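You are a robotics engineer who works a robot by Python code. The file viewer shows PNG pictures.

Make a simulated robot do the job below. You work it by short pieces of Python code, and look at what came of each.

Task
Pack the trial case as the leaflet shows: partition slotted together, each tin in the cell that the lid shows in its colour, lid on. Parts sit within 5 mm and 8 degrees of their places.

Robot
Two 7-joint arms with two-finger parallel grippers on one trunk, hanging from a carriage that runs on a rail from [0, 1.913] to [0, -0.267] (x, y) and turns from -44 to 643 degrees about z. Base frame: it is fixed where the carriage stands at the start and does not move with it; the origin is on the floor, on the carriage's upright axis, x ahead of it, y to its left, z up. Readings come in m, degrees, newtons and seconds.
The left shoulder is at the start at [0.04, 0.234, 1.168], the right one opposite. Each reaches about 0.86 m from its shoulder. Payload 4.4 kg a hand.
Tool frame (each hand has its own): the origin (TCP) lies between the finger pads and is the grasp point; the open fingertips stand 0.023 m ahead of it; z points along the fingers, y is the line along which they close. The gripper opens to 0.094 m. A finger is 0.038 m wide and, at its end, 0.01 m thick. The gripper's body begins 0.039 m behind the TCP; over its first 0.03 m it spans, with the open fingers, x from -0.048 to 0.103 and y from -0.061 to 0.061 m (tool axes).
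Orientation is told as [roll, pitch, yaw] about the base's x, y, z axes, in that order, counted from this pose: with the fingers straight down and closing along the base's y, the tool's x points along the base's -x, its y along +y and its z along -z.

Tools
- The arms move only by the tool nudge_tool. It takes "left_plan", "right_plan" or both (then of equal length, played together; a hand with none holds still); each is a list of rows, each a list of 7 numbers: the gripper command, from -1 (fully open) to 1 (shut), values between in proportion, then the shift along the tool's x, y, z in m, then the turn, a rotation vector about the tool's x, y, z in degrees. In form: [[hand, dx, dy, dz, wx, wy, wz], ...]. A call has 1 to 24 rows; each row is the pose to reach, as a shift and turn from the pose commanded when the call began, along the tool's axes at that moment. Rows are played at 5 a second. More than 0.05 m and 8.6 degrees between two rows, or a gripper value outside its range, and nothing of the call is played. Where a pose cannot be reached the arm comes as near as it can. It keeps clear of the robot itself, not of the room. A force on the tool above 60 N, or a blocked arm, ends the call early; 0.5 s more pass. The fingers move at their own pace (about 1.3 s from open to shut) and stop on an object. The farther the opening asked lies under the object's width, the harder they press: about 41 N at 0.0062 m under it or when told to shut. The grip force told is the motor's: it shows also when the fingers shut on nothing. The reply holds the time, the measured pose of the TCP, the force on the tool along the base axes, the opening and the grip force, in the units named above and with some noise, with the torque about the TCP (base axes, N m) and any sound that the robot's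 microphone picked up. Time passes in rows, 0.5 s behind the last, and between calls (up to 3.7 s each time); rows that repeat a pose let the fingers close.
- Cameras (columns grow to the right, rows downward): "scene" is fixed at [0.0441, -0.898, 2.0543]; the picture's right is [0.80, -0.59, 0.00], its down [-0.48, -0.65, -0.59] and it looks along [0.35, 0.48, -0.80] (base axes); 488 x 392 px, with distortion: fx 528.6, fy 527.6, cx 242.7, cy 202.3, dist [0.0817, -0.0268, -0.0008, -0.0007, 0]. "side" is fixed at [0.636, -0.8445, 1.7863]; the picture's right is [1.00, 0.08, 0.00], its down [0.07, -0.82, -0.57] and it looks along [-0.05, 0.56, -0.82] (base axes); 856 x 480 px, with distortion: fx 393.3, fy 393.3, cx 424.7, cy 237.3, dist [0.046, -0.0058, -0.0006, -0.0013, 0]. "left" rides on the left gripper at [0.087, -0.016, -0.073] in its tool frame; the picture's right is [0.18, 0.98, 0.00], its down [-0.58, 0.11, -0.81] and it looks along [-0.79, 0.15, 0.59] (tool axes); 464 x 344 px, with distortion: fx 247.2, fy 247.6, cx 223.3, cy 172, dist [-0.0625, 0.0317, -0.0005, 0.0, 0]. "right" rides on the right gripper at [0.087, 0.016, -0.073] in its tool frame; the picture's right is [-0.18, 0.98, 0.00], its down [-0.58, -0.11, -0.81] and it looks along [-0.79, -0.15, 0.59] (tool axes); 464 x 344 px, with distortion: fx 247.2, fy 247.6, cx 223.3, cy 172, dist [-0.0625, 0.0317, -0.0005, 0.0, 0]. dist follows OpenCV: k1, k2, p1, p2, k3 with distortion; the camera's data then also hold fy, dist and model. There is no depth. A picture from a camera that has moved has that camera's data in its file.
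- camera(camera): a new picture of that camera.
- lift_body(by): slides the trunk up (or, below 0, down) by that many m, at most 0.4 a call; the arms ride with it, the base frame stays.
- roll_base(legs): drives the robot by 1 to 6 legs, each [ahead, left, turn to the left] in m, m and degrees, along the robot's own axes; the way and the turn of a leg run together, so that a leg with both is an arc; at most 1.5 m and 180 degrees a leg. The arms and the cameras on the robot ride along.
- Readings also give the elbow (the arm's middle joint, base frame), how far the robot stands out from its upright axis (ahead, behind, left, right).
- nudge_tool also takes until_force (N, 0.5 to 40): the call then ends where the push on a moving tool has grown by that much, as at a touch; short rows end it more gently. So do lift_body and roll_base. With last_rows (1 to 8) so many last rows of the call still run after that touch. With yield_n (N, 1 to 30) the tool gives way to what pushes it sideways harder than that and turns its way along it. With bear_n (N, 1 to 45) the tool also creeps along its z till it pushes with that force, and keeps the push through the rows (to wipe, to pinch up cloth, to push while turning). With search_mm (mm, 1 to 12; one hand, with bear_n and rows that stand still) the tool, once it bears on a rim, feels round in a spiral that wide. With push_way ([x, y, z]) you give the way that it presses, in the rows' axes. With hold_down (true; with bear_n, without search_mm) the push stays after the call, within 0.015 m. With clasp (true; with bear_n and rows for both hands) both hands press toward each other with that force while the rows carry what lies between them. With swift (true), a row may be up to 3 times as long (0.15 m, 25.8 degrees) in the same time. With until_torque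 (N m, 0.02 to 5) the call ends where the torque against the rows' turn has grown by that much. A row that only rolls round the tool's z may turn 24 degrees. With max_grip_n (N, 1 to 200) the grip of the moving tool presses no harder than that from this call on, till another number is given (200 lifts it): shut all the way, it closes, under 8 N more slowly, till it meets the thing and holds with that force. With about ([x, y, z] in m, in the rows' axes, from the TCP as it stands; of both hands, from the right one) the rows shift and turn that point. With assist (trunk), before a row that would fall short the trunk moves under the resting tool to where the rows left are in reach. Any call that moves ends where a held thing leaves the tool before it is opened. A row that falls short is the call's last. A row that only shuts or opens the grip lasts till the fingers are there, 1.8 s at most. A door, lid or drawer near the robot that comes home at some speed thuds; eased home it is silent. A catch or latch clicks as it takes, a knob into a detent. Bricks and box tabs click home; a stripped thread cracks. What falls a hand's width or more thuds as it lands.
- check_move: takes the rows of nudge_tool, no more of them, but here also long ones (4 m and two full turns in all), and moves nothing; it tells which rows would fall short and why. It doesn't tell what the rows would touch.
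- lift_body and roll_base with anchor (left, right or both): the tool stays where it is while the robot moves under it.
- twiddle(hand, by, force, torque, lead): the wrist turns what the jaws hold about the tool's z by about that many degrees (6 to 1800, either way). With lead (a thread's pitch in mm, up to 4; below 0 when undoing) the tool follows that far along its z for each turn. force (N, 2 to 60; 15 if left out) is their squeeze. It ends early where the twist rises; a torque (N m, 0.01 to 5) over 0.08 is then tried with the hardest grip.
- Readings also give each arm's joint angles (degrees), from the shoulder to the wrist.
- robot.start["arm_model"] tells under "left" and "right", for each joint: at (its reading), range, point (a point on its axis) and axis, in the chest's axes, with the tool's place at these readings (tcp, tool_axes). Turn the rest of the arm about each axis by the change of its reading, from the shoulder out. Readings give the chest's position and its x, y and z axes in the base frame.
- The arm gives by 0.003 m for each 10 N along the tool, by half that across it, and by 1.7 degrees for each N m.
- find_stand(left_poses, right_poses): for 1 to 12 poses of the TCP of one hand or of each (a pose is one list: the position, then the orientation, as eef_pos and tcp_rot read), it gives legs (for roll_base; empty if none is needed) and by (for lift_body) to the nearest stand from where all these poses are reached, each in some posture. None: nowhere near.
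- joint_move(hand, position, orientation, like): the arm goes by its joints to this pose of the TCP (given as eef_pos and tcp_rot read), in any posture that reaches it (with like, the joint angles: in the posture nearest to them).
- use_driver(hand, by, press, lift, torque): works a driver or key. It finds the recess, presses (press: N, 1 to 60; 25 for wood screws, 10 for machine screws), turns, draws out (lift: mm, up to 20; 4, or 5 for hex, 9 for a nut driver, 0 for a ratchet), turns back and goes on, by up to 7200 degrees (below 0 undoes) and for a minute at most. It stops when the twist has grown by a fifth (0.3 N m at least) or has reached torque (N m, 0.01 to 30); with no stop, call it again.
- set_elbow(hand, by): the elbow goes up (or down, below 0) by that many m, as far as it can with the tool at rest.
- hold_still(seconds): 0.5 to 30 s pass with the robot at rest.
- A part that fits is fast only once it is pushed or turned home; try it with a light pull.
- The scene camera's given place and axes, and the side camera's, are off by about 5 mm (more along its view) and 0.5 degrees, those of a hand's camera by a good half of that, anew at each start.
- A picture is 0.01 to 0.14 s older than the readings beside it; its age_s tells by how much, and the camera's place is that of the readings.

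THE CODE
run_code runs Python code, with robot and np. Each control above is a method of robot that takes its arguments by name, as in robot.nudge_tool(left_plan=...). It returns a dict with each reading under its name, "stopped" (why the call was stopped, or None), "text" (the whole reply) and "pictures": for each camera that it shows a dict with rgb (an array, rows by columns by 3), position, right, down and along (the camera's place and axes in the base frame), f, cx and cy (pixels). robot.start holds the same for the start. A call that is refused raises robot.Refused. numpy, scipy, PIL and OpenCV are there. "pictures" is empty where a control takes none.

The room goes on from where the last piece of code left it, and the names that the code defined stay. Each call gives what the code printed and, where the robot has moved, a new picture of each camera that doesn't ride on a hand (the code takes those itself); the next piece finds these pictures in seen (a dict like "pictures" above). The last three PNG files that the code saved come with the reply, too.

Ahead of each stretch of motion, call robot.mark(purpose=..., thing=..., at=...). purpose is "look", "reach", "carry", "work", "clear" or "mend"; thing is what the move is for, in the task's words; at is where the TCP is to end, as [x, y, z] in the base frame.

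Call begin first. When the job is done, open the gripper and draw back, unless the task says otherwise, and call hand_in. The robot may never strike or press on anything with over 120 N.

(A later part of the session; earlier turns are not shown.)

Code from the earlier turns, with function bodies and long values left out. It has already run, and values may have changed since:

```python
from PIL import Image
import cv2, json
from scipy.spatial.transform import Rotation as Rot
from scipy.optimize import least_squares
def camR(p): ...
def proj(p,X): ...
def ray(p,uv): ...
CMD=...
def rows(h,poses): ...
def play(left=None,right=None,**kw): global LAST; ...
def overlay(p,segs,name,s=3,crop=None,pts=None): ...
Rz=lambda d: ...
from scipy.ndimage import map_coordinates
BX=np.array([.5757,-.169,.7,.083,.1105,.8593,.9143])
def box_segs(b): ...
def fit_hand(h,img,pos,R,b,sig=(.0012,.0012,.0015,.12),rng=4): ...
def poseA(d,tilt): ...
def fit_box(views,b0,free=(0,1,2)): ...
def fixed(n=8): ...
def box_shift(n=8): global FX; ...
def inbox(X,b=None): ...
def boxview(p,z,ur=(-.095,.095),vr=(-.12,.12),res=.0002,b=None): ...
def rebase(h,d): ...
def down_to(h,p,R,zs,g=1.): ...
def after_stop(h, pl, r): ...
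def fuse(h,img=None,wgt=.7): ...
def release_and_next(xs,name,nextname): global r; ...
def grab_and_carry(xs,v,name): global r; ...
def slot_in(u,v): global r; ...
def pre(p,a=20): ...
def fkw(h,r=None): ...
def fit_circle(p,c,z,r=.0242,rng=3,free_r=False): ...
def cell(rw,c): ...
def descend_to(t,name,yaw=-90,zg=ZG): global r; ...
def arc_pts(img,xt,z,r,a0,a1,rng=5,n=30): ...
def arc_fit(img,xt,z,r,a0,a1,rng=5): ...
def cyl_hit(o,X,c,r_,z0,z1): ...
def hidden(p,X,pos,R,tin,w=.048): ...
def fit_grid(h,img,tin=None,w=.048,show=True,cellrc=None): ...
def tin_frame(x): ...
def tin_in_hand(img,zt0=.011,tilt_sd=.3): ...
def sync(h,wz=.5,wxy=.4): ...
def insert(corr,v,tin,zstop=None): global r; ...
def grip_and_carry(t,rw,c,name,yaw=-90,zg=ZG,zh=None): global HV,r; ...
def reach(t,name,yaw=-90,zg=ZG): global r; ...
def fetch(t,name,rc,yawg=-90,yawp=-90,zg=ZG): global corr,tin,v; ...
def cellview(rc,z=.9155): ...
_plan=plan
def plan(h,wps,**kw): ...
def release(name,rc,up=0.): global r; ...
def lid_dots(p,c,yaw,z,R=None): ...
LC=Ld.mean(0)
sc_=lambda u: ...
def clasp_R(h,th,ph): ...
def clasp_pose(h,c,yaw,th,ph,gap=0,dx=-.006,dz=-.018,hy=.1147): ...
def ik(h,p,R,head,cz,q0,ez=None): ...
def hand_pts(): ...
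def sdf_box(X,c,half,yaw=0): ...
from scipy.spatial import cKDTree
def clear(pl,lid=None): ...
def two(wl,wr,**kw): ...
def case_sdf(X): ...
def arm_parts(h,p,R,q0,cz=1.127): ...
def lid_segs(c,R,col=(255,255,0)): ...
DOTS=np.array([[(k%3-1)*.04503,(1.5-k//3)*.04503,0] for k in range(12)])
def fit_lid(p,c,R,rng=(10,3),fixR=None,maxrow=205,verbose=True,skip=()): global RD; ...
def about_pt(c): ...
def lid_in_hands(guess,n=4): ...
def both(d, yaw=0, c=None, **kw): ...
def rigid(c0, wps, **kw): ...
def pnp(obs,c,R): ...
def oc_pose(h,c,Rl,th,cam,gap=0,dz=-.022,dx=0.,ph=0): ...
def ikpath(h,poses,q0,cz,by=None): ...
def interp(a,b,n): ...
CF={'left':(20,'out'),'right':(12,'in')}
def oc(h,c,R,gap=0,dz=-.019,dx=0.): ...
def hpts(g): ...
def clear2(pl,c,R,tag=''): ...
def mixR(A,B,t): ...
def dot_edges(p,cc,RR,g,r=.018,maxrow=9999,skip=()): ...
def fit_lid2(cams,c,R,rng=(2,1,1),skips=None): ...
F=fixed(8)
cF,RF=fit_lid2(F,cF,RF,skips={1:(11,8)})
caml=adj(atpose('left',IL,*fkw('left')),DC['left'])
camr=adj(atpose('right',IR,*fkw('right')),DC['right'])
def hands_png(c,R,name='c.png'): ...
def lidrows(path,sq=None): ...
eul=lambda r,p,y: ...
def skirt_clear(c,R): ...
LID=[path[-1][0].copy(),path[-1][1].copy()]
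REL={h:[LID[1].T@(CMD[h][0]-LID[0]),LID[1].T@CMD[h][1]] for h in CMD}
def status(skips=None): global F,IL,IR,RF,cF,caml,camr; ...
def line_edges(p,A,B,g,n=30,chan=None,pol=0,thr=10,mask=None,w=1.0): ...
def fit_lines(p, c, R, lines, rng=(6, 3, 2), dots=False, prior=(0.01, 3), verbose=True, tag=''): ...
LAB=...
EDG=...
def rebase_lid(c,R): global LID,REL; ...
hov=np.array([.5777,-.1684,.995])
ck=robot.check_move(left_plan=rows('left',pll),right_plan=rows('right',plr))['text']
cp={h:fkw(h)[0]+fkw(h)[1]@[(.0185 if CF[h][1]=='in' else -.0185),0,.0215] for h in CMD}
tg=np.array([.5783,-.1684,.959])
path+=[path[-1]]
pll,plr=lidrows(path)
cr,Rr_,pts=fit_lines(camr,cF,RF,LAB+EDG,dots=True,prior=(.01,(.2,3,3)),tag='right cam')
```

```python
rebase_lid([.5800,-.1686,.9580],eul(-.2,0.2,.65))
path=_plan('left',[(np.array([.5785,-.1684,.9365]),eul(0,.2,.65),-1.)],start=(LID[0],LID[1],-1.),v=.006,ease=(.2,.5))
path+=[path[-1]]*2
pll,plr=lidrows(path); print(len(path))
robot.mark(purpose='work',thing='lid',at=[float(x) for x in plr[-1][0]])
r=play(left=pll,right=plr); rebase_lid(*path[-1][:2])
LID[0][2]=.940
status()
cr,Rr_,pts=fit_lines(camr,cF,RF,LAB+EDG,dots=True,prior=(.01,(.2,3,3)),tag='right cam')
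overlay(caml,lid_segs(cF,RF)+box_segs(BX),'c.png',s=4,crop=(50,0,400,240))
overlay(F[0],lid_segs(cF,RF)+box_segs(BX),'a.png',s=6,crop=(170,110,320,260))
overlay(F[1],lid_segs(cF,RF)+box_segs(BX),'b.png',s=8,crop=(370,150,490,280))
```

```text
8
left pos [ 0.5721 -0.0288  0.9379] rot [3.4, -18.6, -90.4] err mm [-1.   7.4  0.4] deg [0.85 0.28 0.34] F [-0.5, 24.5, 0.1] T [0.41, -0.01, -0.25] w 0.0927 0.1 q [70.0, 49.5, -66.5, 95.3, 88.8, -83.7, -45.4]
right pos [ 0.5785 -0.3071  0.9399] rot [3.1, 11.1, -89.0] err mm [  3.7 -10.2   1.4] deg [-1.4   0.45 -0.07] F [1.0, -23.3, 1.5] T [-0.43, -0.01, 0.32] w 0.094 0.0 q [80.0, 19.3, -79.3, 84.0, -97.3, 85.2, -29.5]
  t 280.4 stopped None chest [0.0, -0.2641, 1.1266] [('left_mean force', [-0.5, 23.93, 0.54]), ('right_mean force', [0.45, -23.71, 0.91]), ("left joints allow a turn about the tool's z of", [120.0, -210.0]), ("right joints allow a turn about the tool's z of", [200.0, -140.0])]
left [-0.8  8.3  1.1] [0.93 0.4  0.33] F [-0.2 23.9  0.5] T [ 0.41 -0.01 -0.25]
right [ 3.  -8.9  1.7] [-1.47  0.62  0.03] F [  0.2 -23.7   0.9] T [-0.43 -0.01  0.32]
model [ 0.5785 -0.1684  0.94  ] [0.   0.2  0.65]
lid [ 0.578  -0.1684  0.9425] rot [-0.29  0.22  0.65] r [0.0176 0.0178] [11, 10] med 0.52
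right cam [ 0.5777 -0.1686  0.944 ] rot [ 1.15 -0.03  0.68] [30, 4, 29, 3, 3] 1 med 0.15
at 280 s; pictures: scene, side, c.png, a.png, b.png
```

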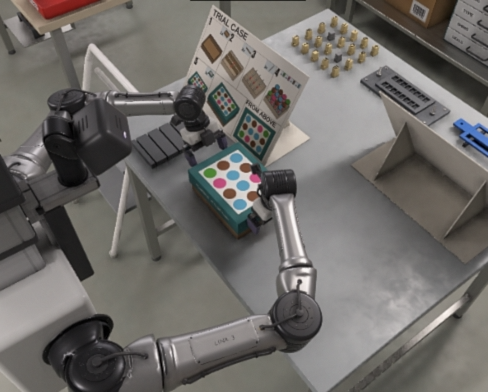

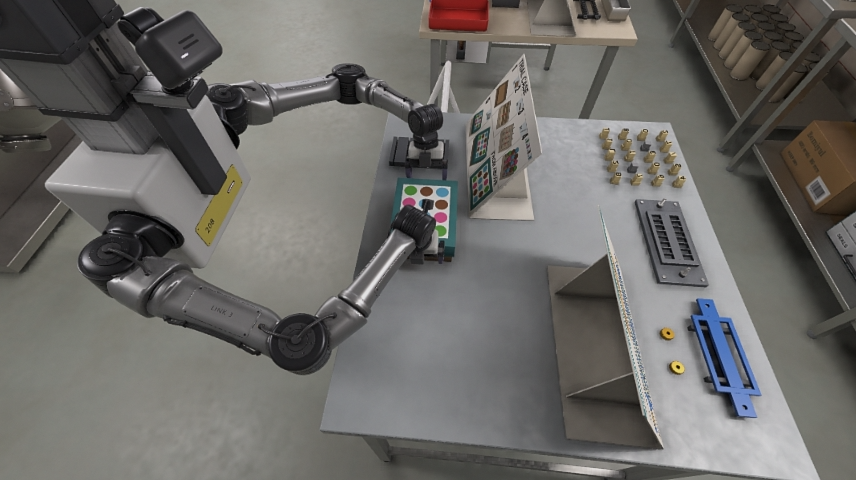

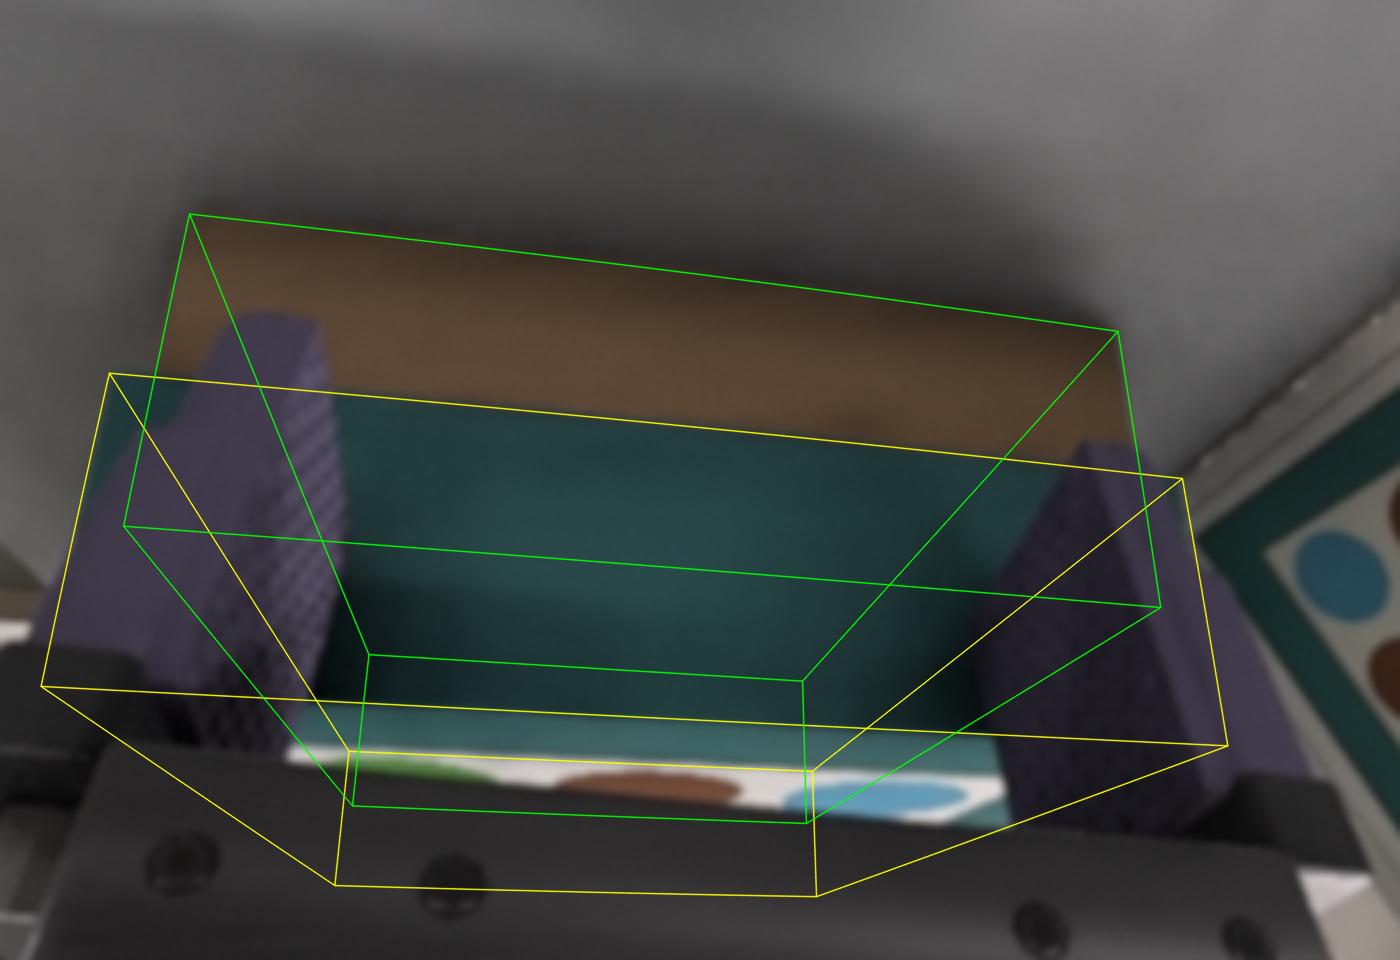

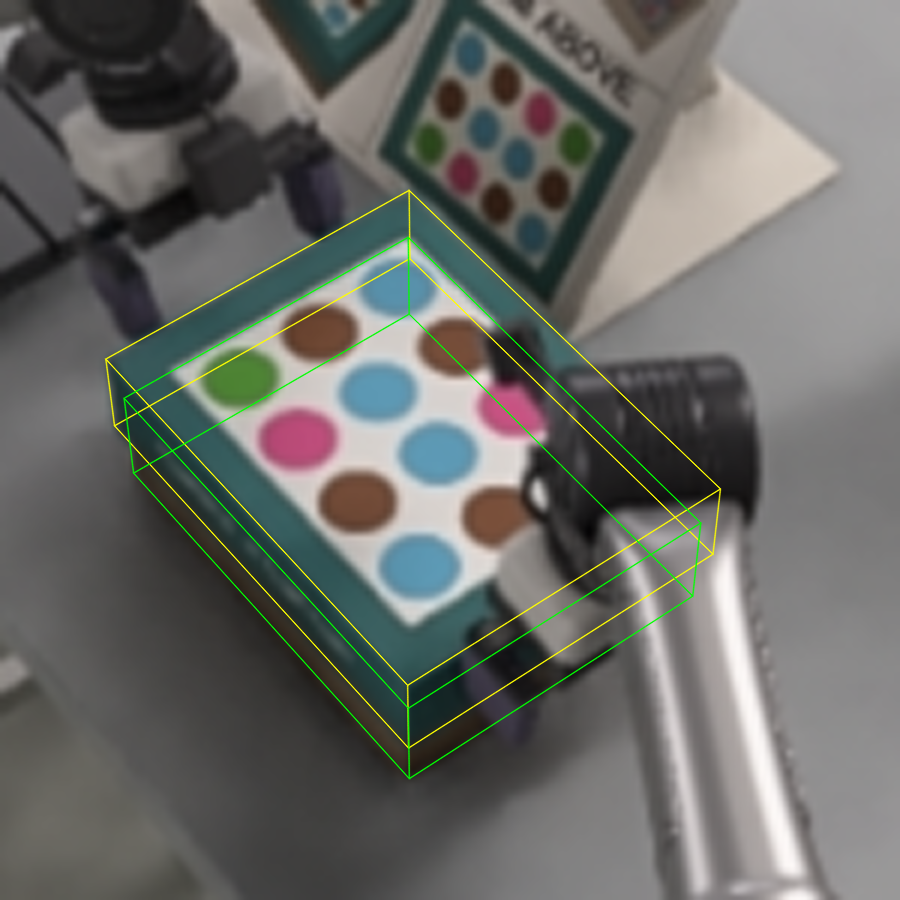

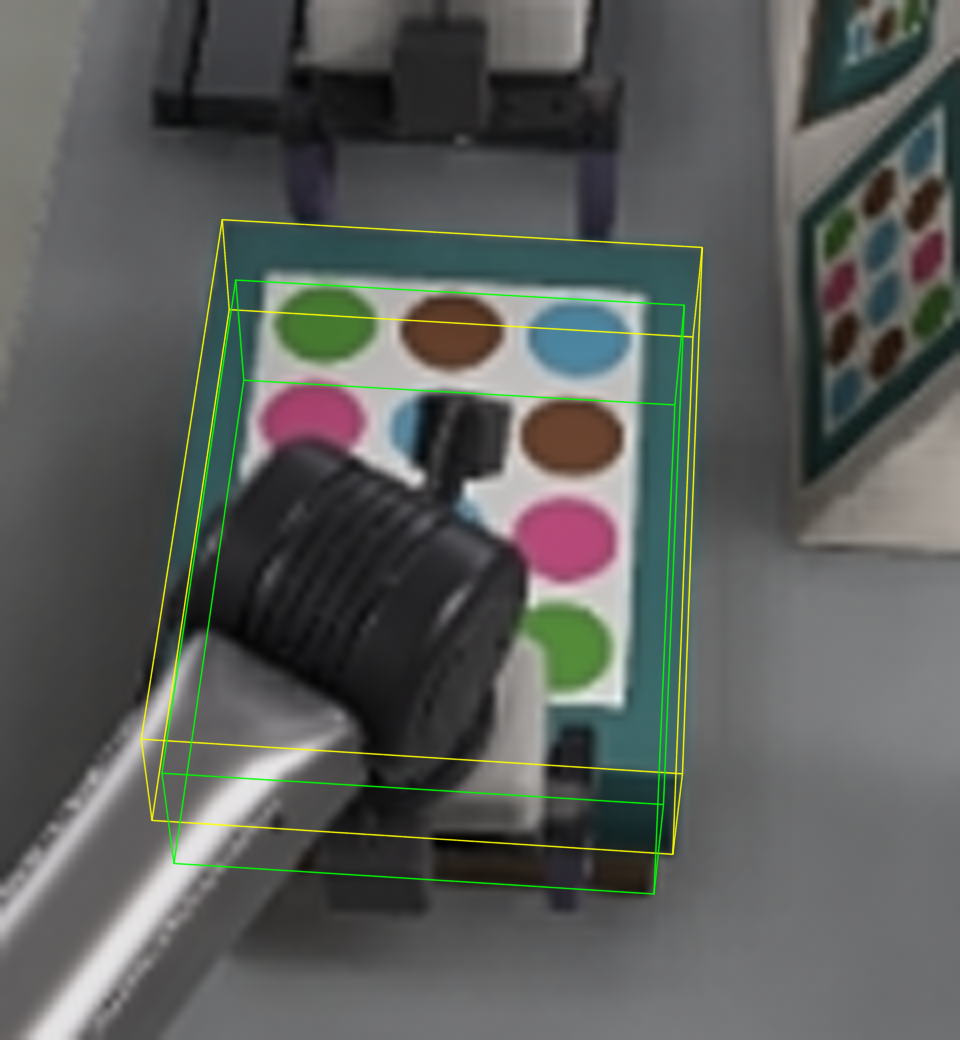

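```python
cT=np.array([.578,-.1684,.9425]); RT=Rz(.65)
pre={h:[(CMD[h][0]+RT@[0,s*d,z],CMD[h][1].copy(),-1.) for d,z in((.005,0),(.012,.001),(.019,.006))] for h,s in(('left',1),('right',-1))}
Rv=RT@np.c_[[0,1.,0],[1.,0,0],[0,0,-1.]]
pp=cT+[0,0,.023-.0045]
Rc=CMD['right'][1]; ps=pre['right'][-1][0]
wr=[(np.array([ps[0],ps[1],.992]),Rc,-1.),(np.array([.578,-.20,.992]),Rv,-1.),(cT+[0,0,.031],Rv,-1.)]
br=_plan('right',wr,start=pre['right'][-1],v=.028,blend=[.03,.025],ease=(.15,.4))
br+=[(cT+[0,0,z],Rv,-1.) for z in(.027,.0235,.0205,.0185,.0185,.0185)]
ps=pre['left'][-1][0]; endL=np.array([.53,.06,1.07])
wl=[(ps+[0,.012,.05],CMD['left'][1],-1.),(endL,CMD['left'][1],-1.)]
bl_=_plan('left',wl,start=pre['left'][-1],v=.025,blend=.03,ease=(.2,.4))
pll=pre['left']+bl_; plr=pre['right']+br; print(len(pll),len(plr))
a=clear2(pll,cT,RT,'L'); b_=clear2(plr,cT,RT,'R'); print(np.round(a[:,3]),np.round(b_[:,3]))
N=max(len(pll),len(plr)); pll+=[pll[-1]]*(N-len(pll))
print('hand to hand mm',np.round(min(cKDTree(a_[0]+hpts(-1)[0]@a_[1].T).query(c_2[0]+hpts(-1)[0]@c_2[1].T)[0].min() for a_,c_2 in zip(pll,plr))*1000))
ck=robot.check_move(left_plan=rows('left',pll),right_plan=rows('right',plr))['text']; print(ck)
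```

```text
12 18
L min mm table, leaflet, case, lid(fingers), lid(body) [47. 86.  1. -3. 40.]
R min mm table, leaflet, case, lid(fingers), lid(body) [ 49. 103.  -0.  -5.  38.]
[ -3.   4.  11.  13.  23.  44.  66.  88. 109. 125. 136. 141.] [-5.  2.  9.  9. 20. 24. 23. 25. 24. 18. 11.  8.  4.  0. -3. -5. -5. -5.]
hand to hand mm 91.0
every row is in reach
at 280 s; pictures: scene, side
```

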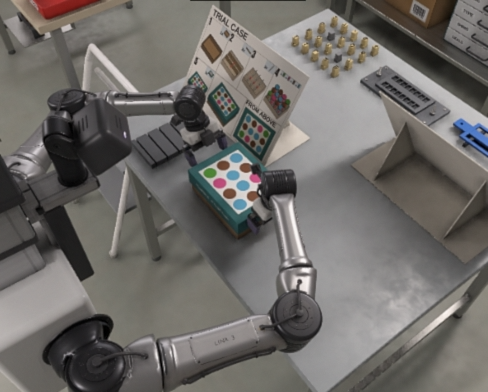

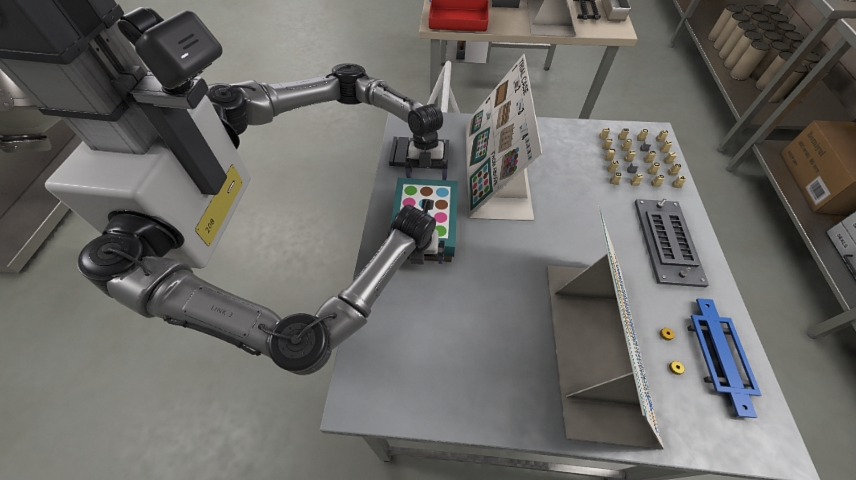

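```python
robot.mark(purpose='reach',thing='lid',at=[float(x) for x in plr[11][0]])
r=play(left=pll[:12],right=plr[:12])
dz=.6*fkw('right')[0][2]+.4*r['right_eef_pos'][2]-CMD['right'][0][2]; print('dz',round(dz,4))
assert r['stopped'] is None and np.linalg.norm(r['right_wrist_force'])<4
pr=[(p-[0,0,np.clip(dz,-.002,.002)],R,g) for p,R,g in plr[12:]]
robot.mark(purpose='work',thing='lid',at=[float(x) for x in pr[-1][0]])
r=play(right=pr)
print('tip z',fkw('right')[0][2]-.023, r['right_eef_pos'][2]-.023, r['text'][-200:])
F=fixed(10); cF,RF=fit_lid2(F,cT,RT,rng=(2,1,1))
overlay(F[0],lid_segs(cT,RT)+box_segs(BX),'a.png',s=6,crop=(170,110,320,260))
overlay(F[1],lid_segs(cT,RT)+box_segs(BX),'b.png',s=8,crop=(370,150,490,280))
```

```text
left pos [0.5279 0.0599 1.0699] rot [3.5, -19.6, -90.5] err mm [-2.1 -0.1 -0.1] deg [-0.15  0.2   0.27] F [-0.7, 0.0, 0.1] T [-0.03, -0.01, -0.01] w 0.0927 0.0 q [79.3, 61.3, -59.4, 99.4, 101.4, -96.5, -48.2]
right pos [ 0.5797 -0.1676  0.974 ] rot [-0.2, 0.3, -89.7] err mm [1.7 0.8 0.5] deg [ 0.3   0.2  -0.35] F [0.4, -0.1, 0.3] T [-0.01, -0.04, 0.0] w 0.094 0.1 q [87.5, -5.9, -83.5, 59.1, -95.3, 94.4, -27.7]
  t 283.2 stopped None chest [-0.0005, -0.2638, 1.1255] [("left joints allow a turn about the tool's z of", [120.0, -220.0]), ("right joints allow a turn about the tool's z of", [200.0, -140.0])]
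dz 0.0002
right pos [ 0.5805 -0.1689  0.9676] rot [-0.1, 0.1, -89.7] err mm [ 2.5 -0.5  6.8] deg [ 0.1   0.1  -0.35] F [-2.0, -0.7, 9.3] T [-0.16, -0.05, 0.01] w 0.0939 0.1 q [87.0, -5.9, -83.9, 59.2, -95.7, 93.8, -27.6]
  t 284.5 stopped None chest [-0.0002, -0.2639, 1.1255] [('left_mean force', [-0.06, 0.04, -0.07]), ('right_mean force', [-2.87, -1.17, 8.9]), ("right joints allow a turn about the tool's z of", [200.0, -140.0])]
tip z 0.9437650356122519 0.9446 y, heading: [0.0, -0.2633, -2.1]
stands out: [0.638, 0.094, 0.629, 0.297]
chest position: [-0.0002, -0.2639, 1.1255]
chest axes: [[0.9994, -0.0349, 0.0003], [0.0349, 0.9994, 0.0], [-0.0003, 0.0, 1.0]]
lid [ 0.5773 -0.1687  0.9423] rot [-0.1   0.21  0.59] r [0.0175 0.0179] [11, 11] med 0.62
at 285 s; pictures: scene, side, a.png, b.png
```

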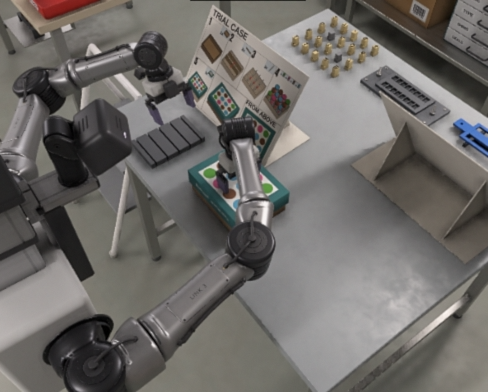

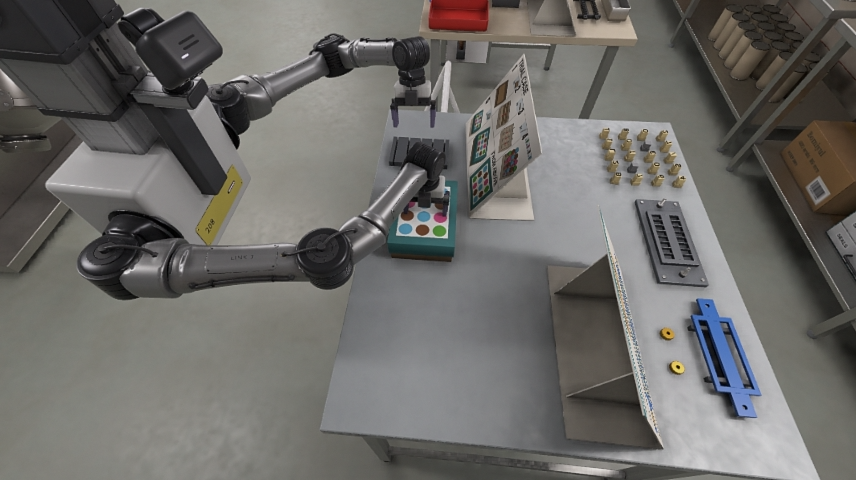

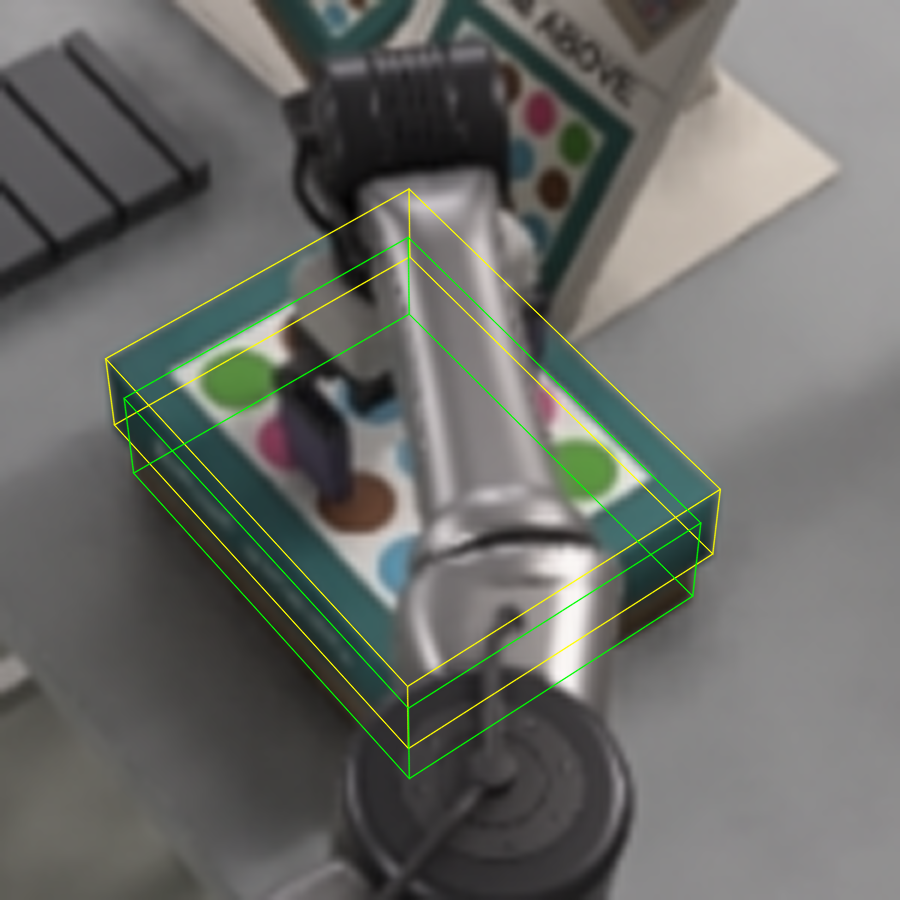

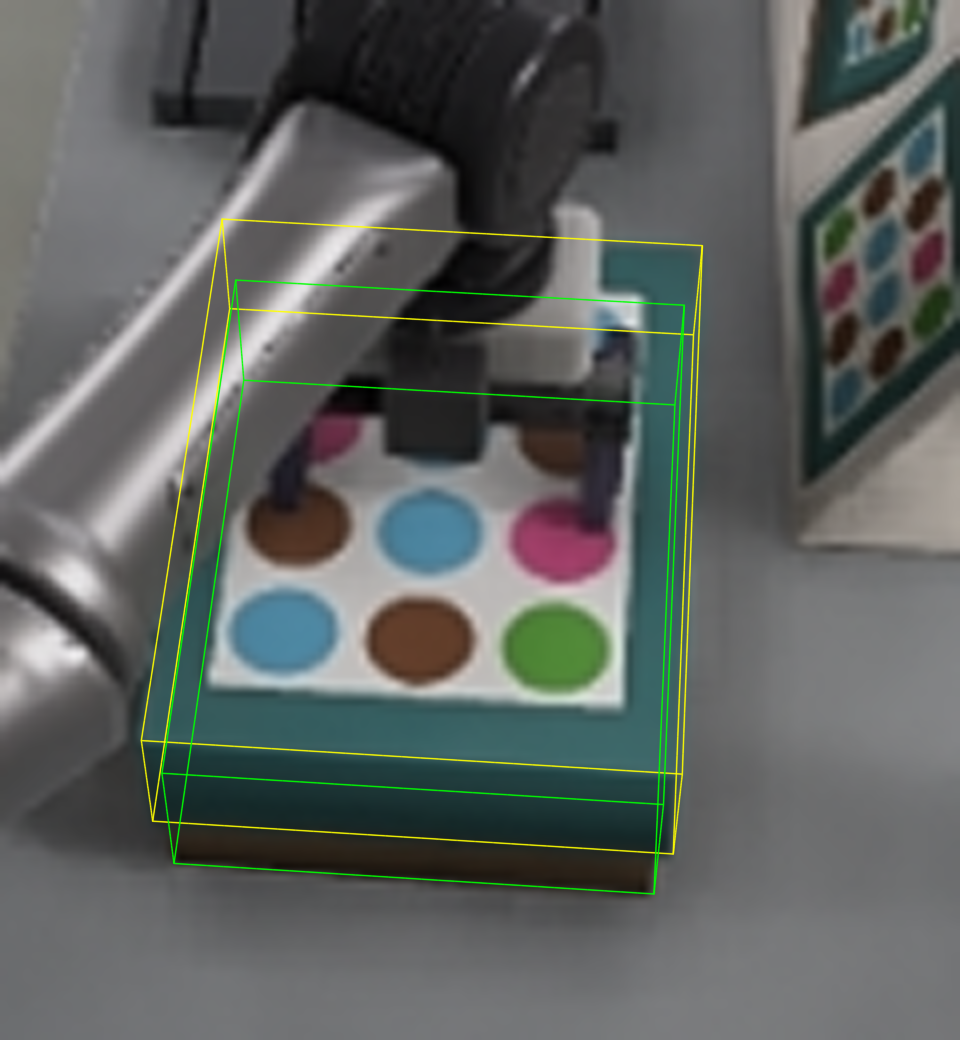

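```python
p_,R_=CMD['right']
pr=[(p_-[0,0,d],R_,-1.) for d in(.003,.006,.008,.008)]
robot.mark(purpose='work',thing='lid',at=[.578,-.1684,.966])
r=play(right=pr)
print('tip z',fkw('right')[0][2]-.023, r['right_eef_pos'][2]-.023, [l for l in r['text'].split('\n') if 'sound' in l or 'heard' in l])
F=fixed(10); cF,RF=fit_lid2(F,cT,RT,rng=(2,1,1))
```

```text
right pos [ 0.5808 -0.1687  0.9674] rot [-0.1, 0.1, -89.7] err mm [ 2.8 -0.3 14.6] deg [ 0.1   0.1  -0.35] F [-6.7, -2.9, 26.6] T [-0.3, 0.08, -0.03] w 0.0939 0.0 q [87.0, -5.9, -84.0, 59.1, -95.7, 93.9, -27.6]
  t 285.4 stopped None chest [0.0009, -0.2631, 1.1247] [("right joints allow a turn about the tool's z of", [200.0, -140.0])]
tip z 0.9423922954778313 0.9444 []
lid [ 0.5776 -0.1685  0.9421] rot [-0.11  0.16  0.57] r [0.0175 0.0179] [11, 11] med 0.68
at 285 s; pictures: scene, side
```

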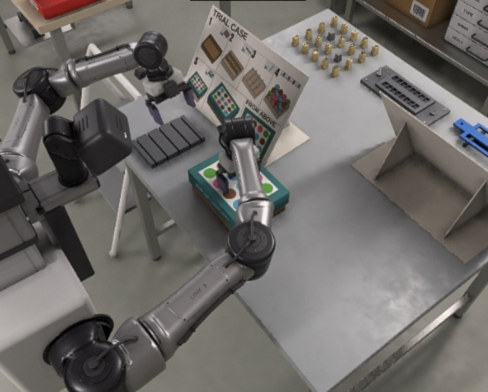

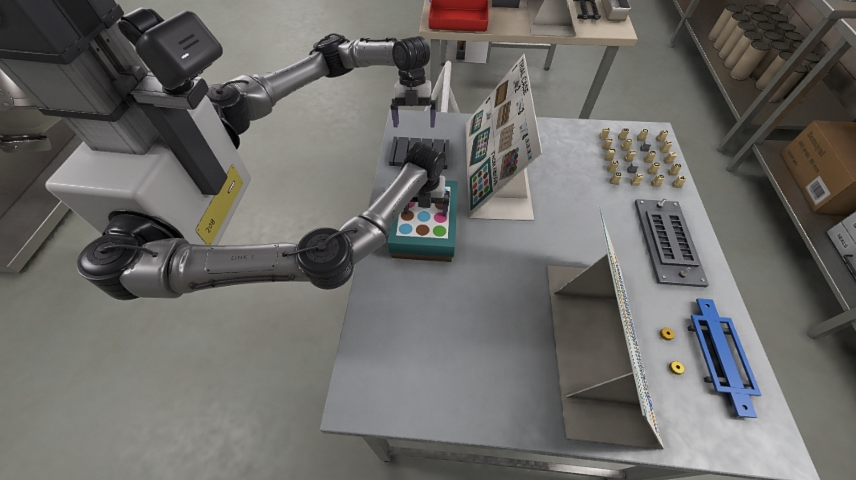

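```python
p_,R_=CMD['right']; endR=np.array([.52,-.43,1.07])
pl=plan('right',[(np.array([p_[0],p_[1],1.035]),R_,-1.),(endR,R_,-1.)],v=.035,blend=.04,ease=(.25,.35))
o=clear2(pl,cT,RT,'R'); print(len(pl),np.round(o[:,3]),[np.round(a[0],3).tolist() for a in pl[:5]])
ck=robot.check_move(right_plan=rows('right',pl))['text']; print(ck); assert 'every row' in ck
robot.mark(purpose='clear',thing='lid',at=[float(x) for x in endR])
r=play(right=pl)
F=fixed(12); cF,RF=fit_lid2(F,cT,RT,rng=(2,1,1))
overlay(F[0],lid_segs(cF,RF)+box_segs(BX),'a.png',s=6,crop=(170,110,320,260))
overlay(F[1],lid_segs(cF,RF)+box_segs(BX),'b.png',s=8,crop=(370,150,490,280))
st=robot.start['pictures']; print(list(st))
Image.fromarray(np.vstack([cv2.resize(st['side']['rgb'][30:470,300:830],None,fx=2,fy=2,interpolation=cv2.INTER_CUBIC),cv2.resize(np.ascontiguousarray(F[1]['rgb'][30:470,300:830]),None,fx=2,fy=2,interpolation=cv2.INTER_CUBIC)])).save('c.png')
```

```text
R min mm table, leaflet, case, lid(fingers), lid(body) [ 83. 105.   5.   0.  62.]
13 [  0.  21.  49.  72.  78.  82.  87.  95. 113. 131. 147. 159. 165.] [[0.578, -0.168, 0.966], [0.578, -0.168, 0.986], [0.577, -0.172, 1.015], [0.572, -0.195, 1.037], [0.565, -0.229, 1.043]]
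every row is in reach
right pos [ 0.5208 -0.4305  1.07  ] rot [-0.1, 0.4, -89.8] err mm [ 0.8 -0.5  0. ] deg [ 0.4   0.1  -0.45] F [0.1, -0.5, -0.7] T [-0.02, -0.02, 0.02] w 0.094 0.2 q [94.8, 34.9, -79.8, 98.6, -83.7, 101.9, -27.5]
  t 288.4 stopped None chest [-0.0012, -0.2642, 1.1271] [("right joints allow a turn about the tool's z of", [200.0, -140.0])]
lid [ 0.5776 -0.1684  0.9423] rot [-0.2   0.21  0.6 ] r [0.0176 0.0179] [12, 12] med 0.47
['scene', 'right', 'left', 'side']
at 288 s; pictures: scene, side, a.png, b.png, c.png
```

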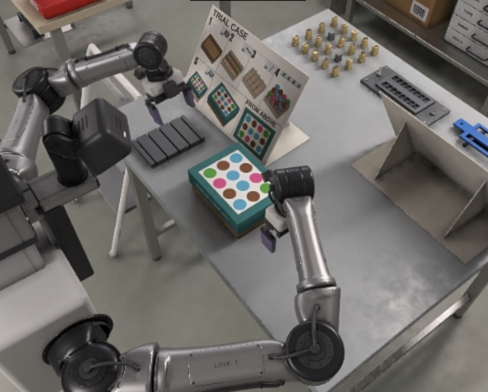

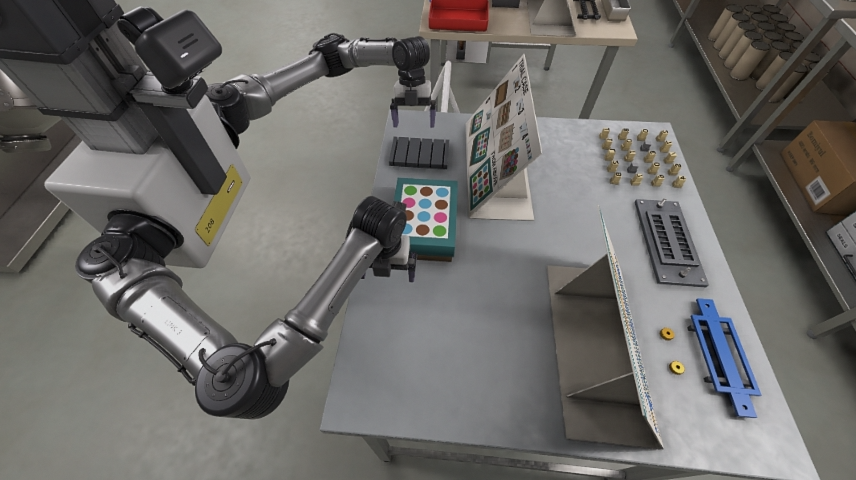

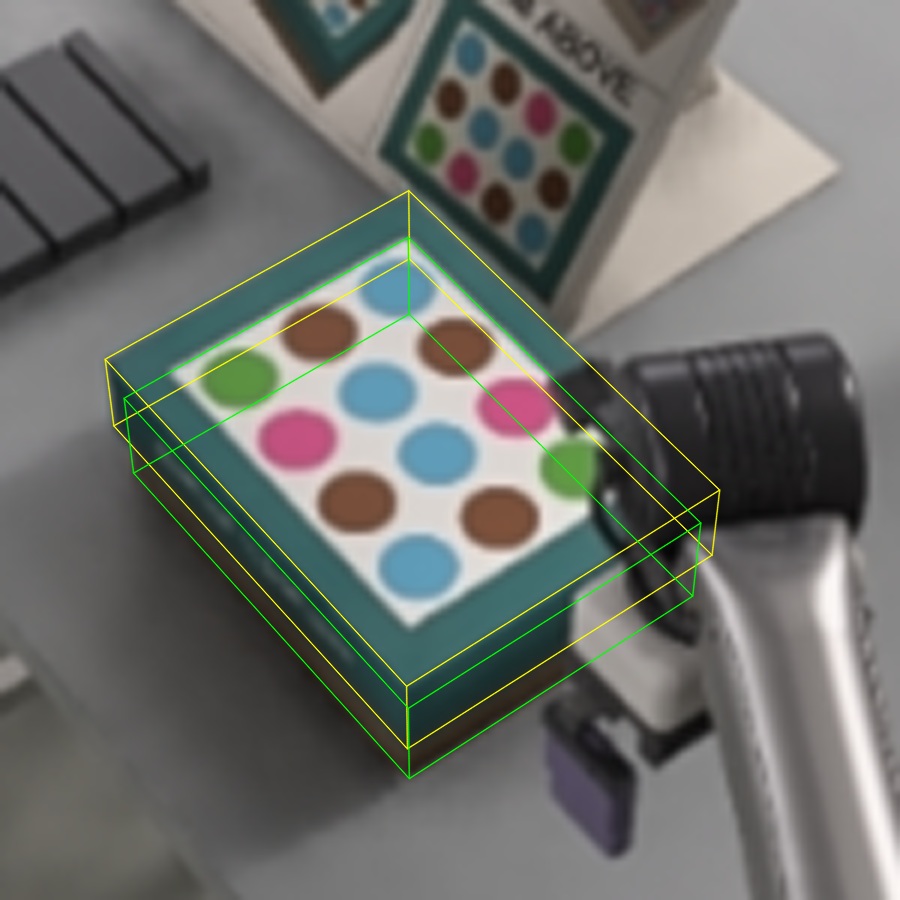

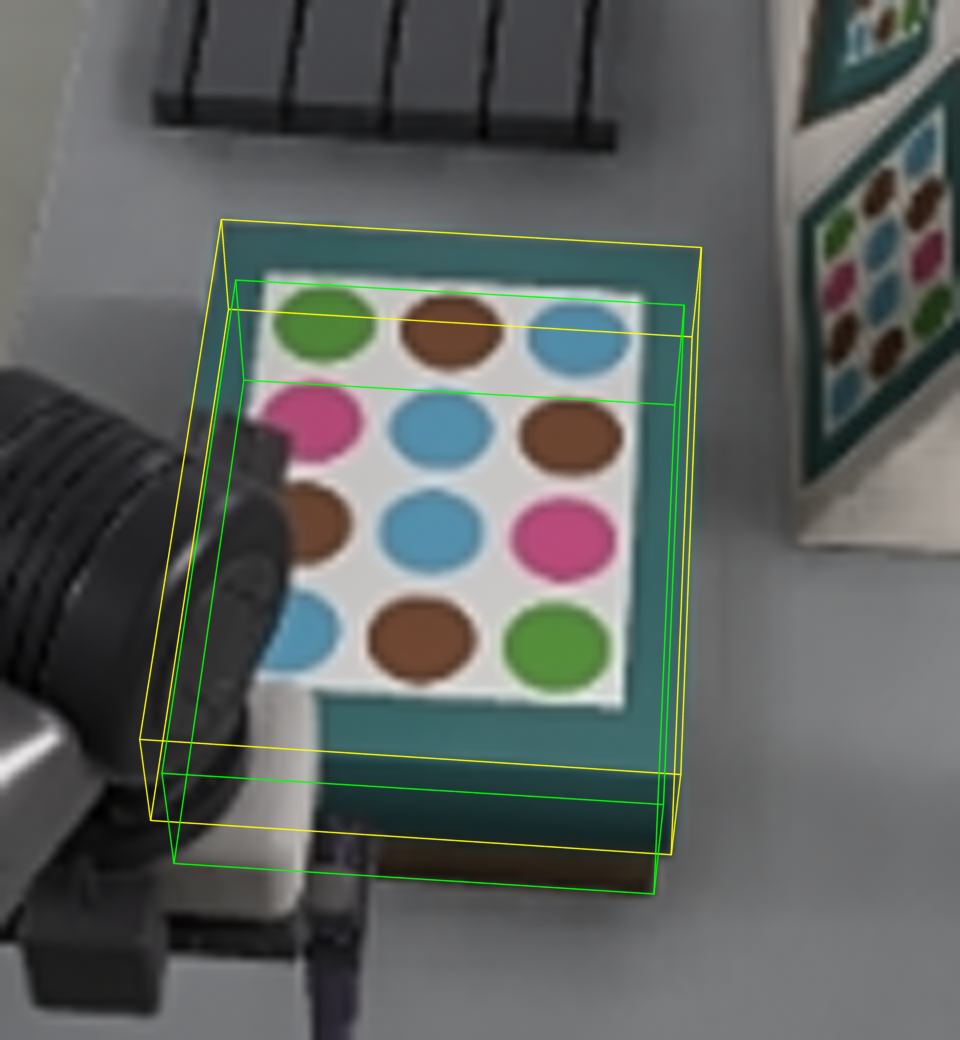

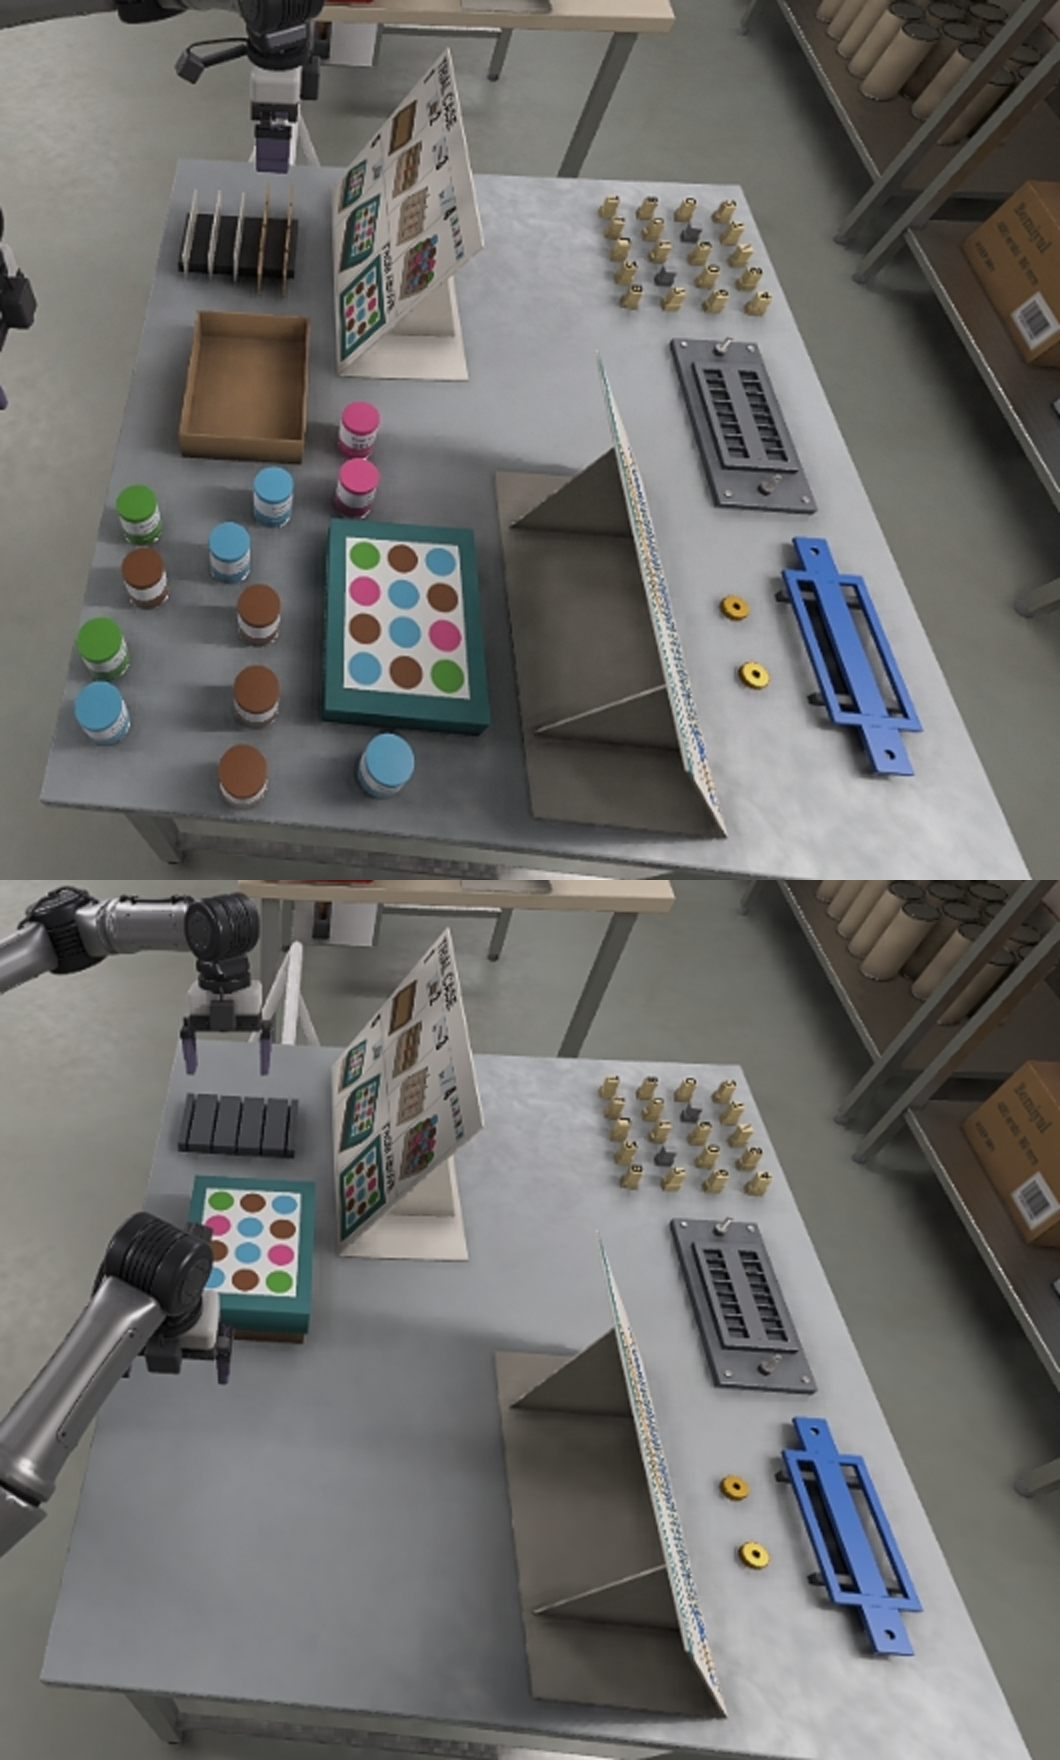

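Request:
hand_in()

```text
Handed in.
```

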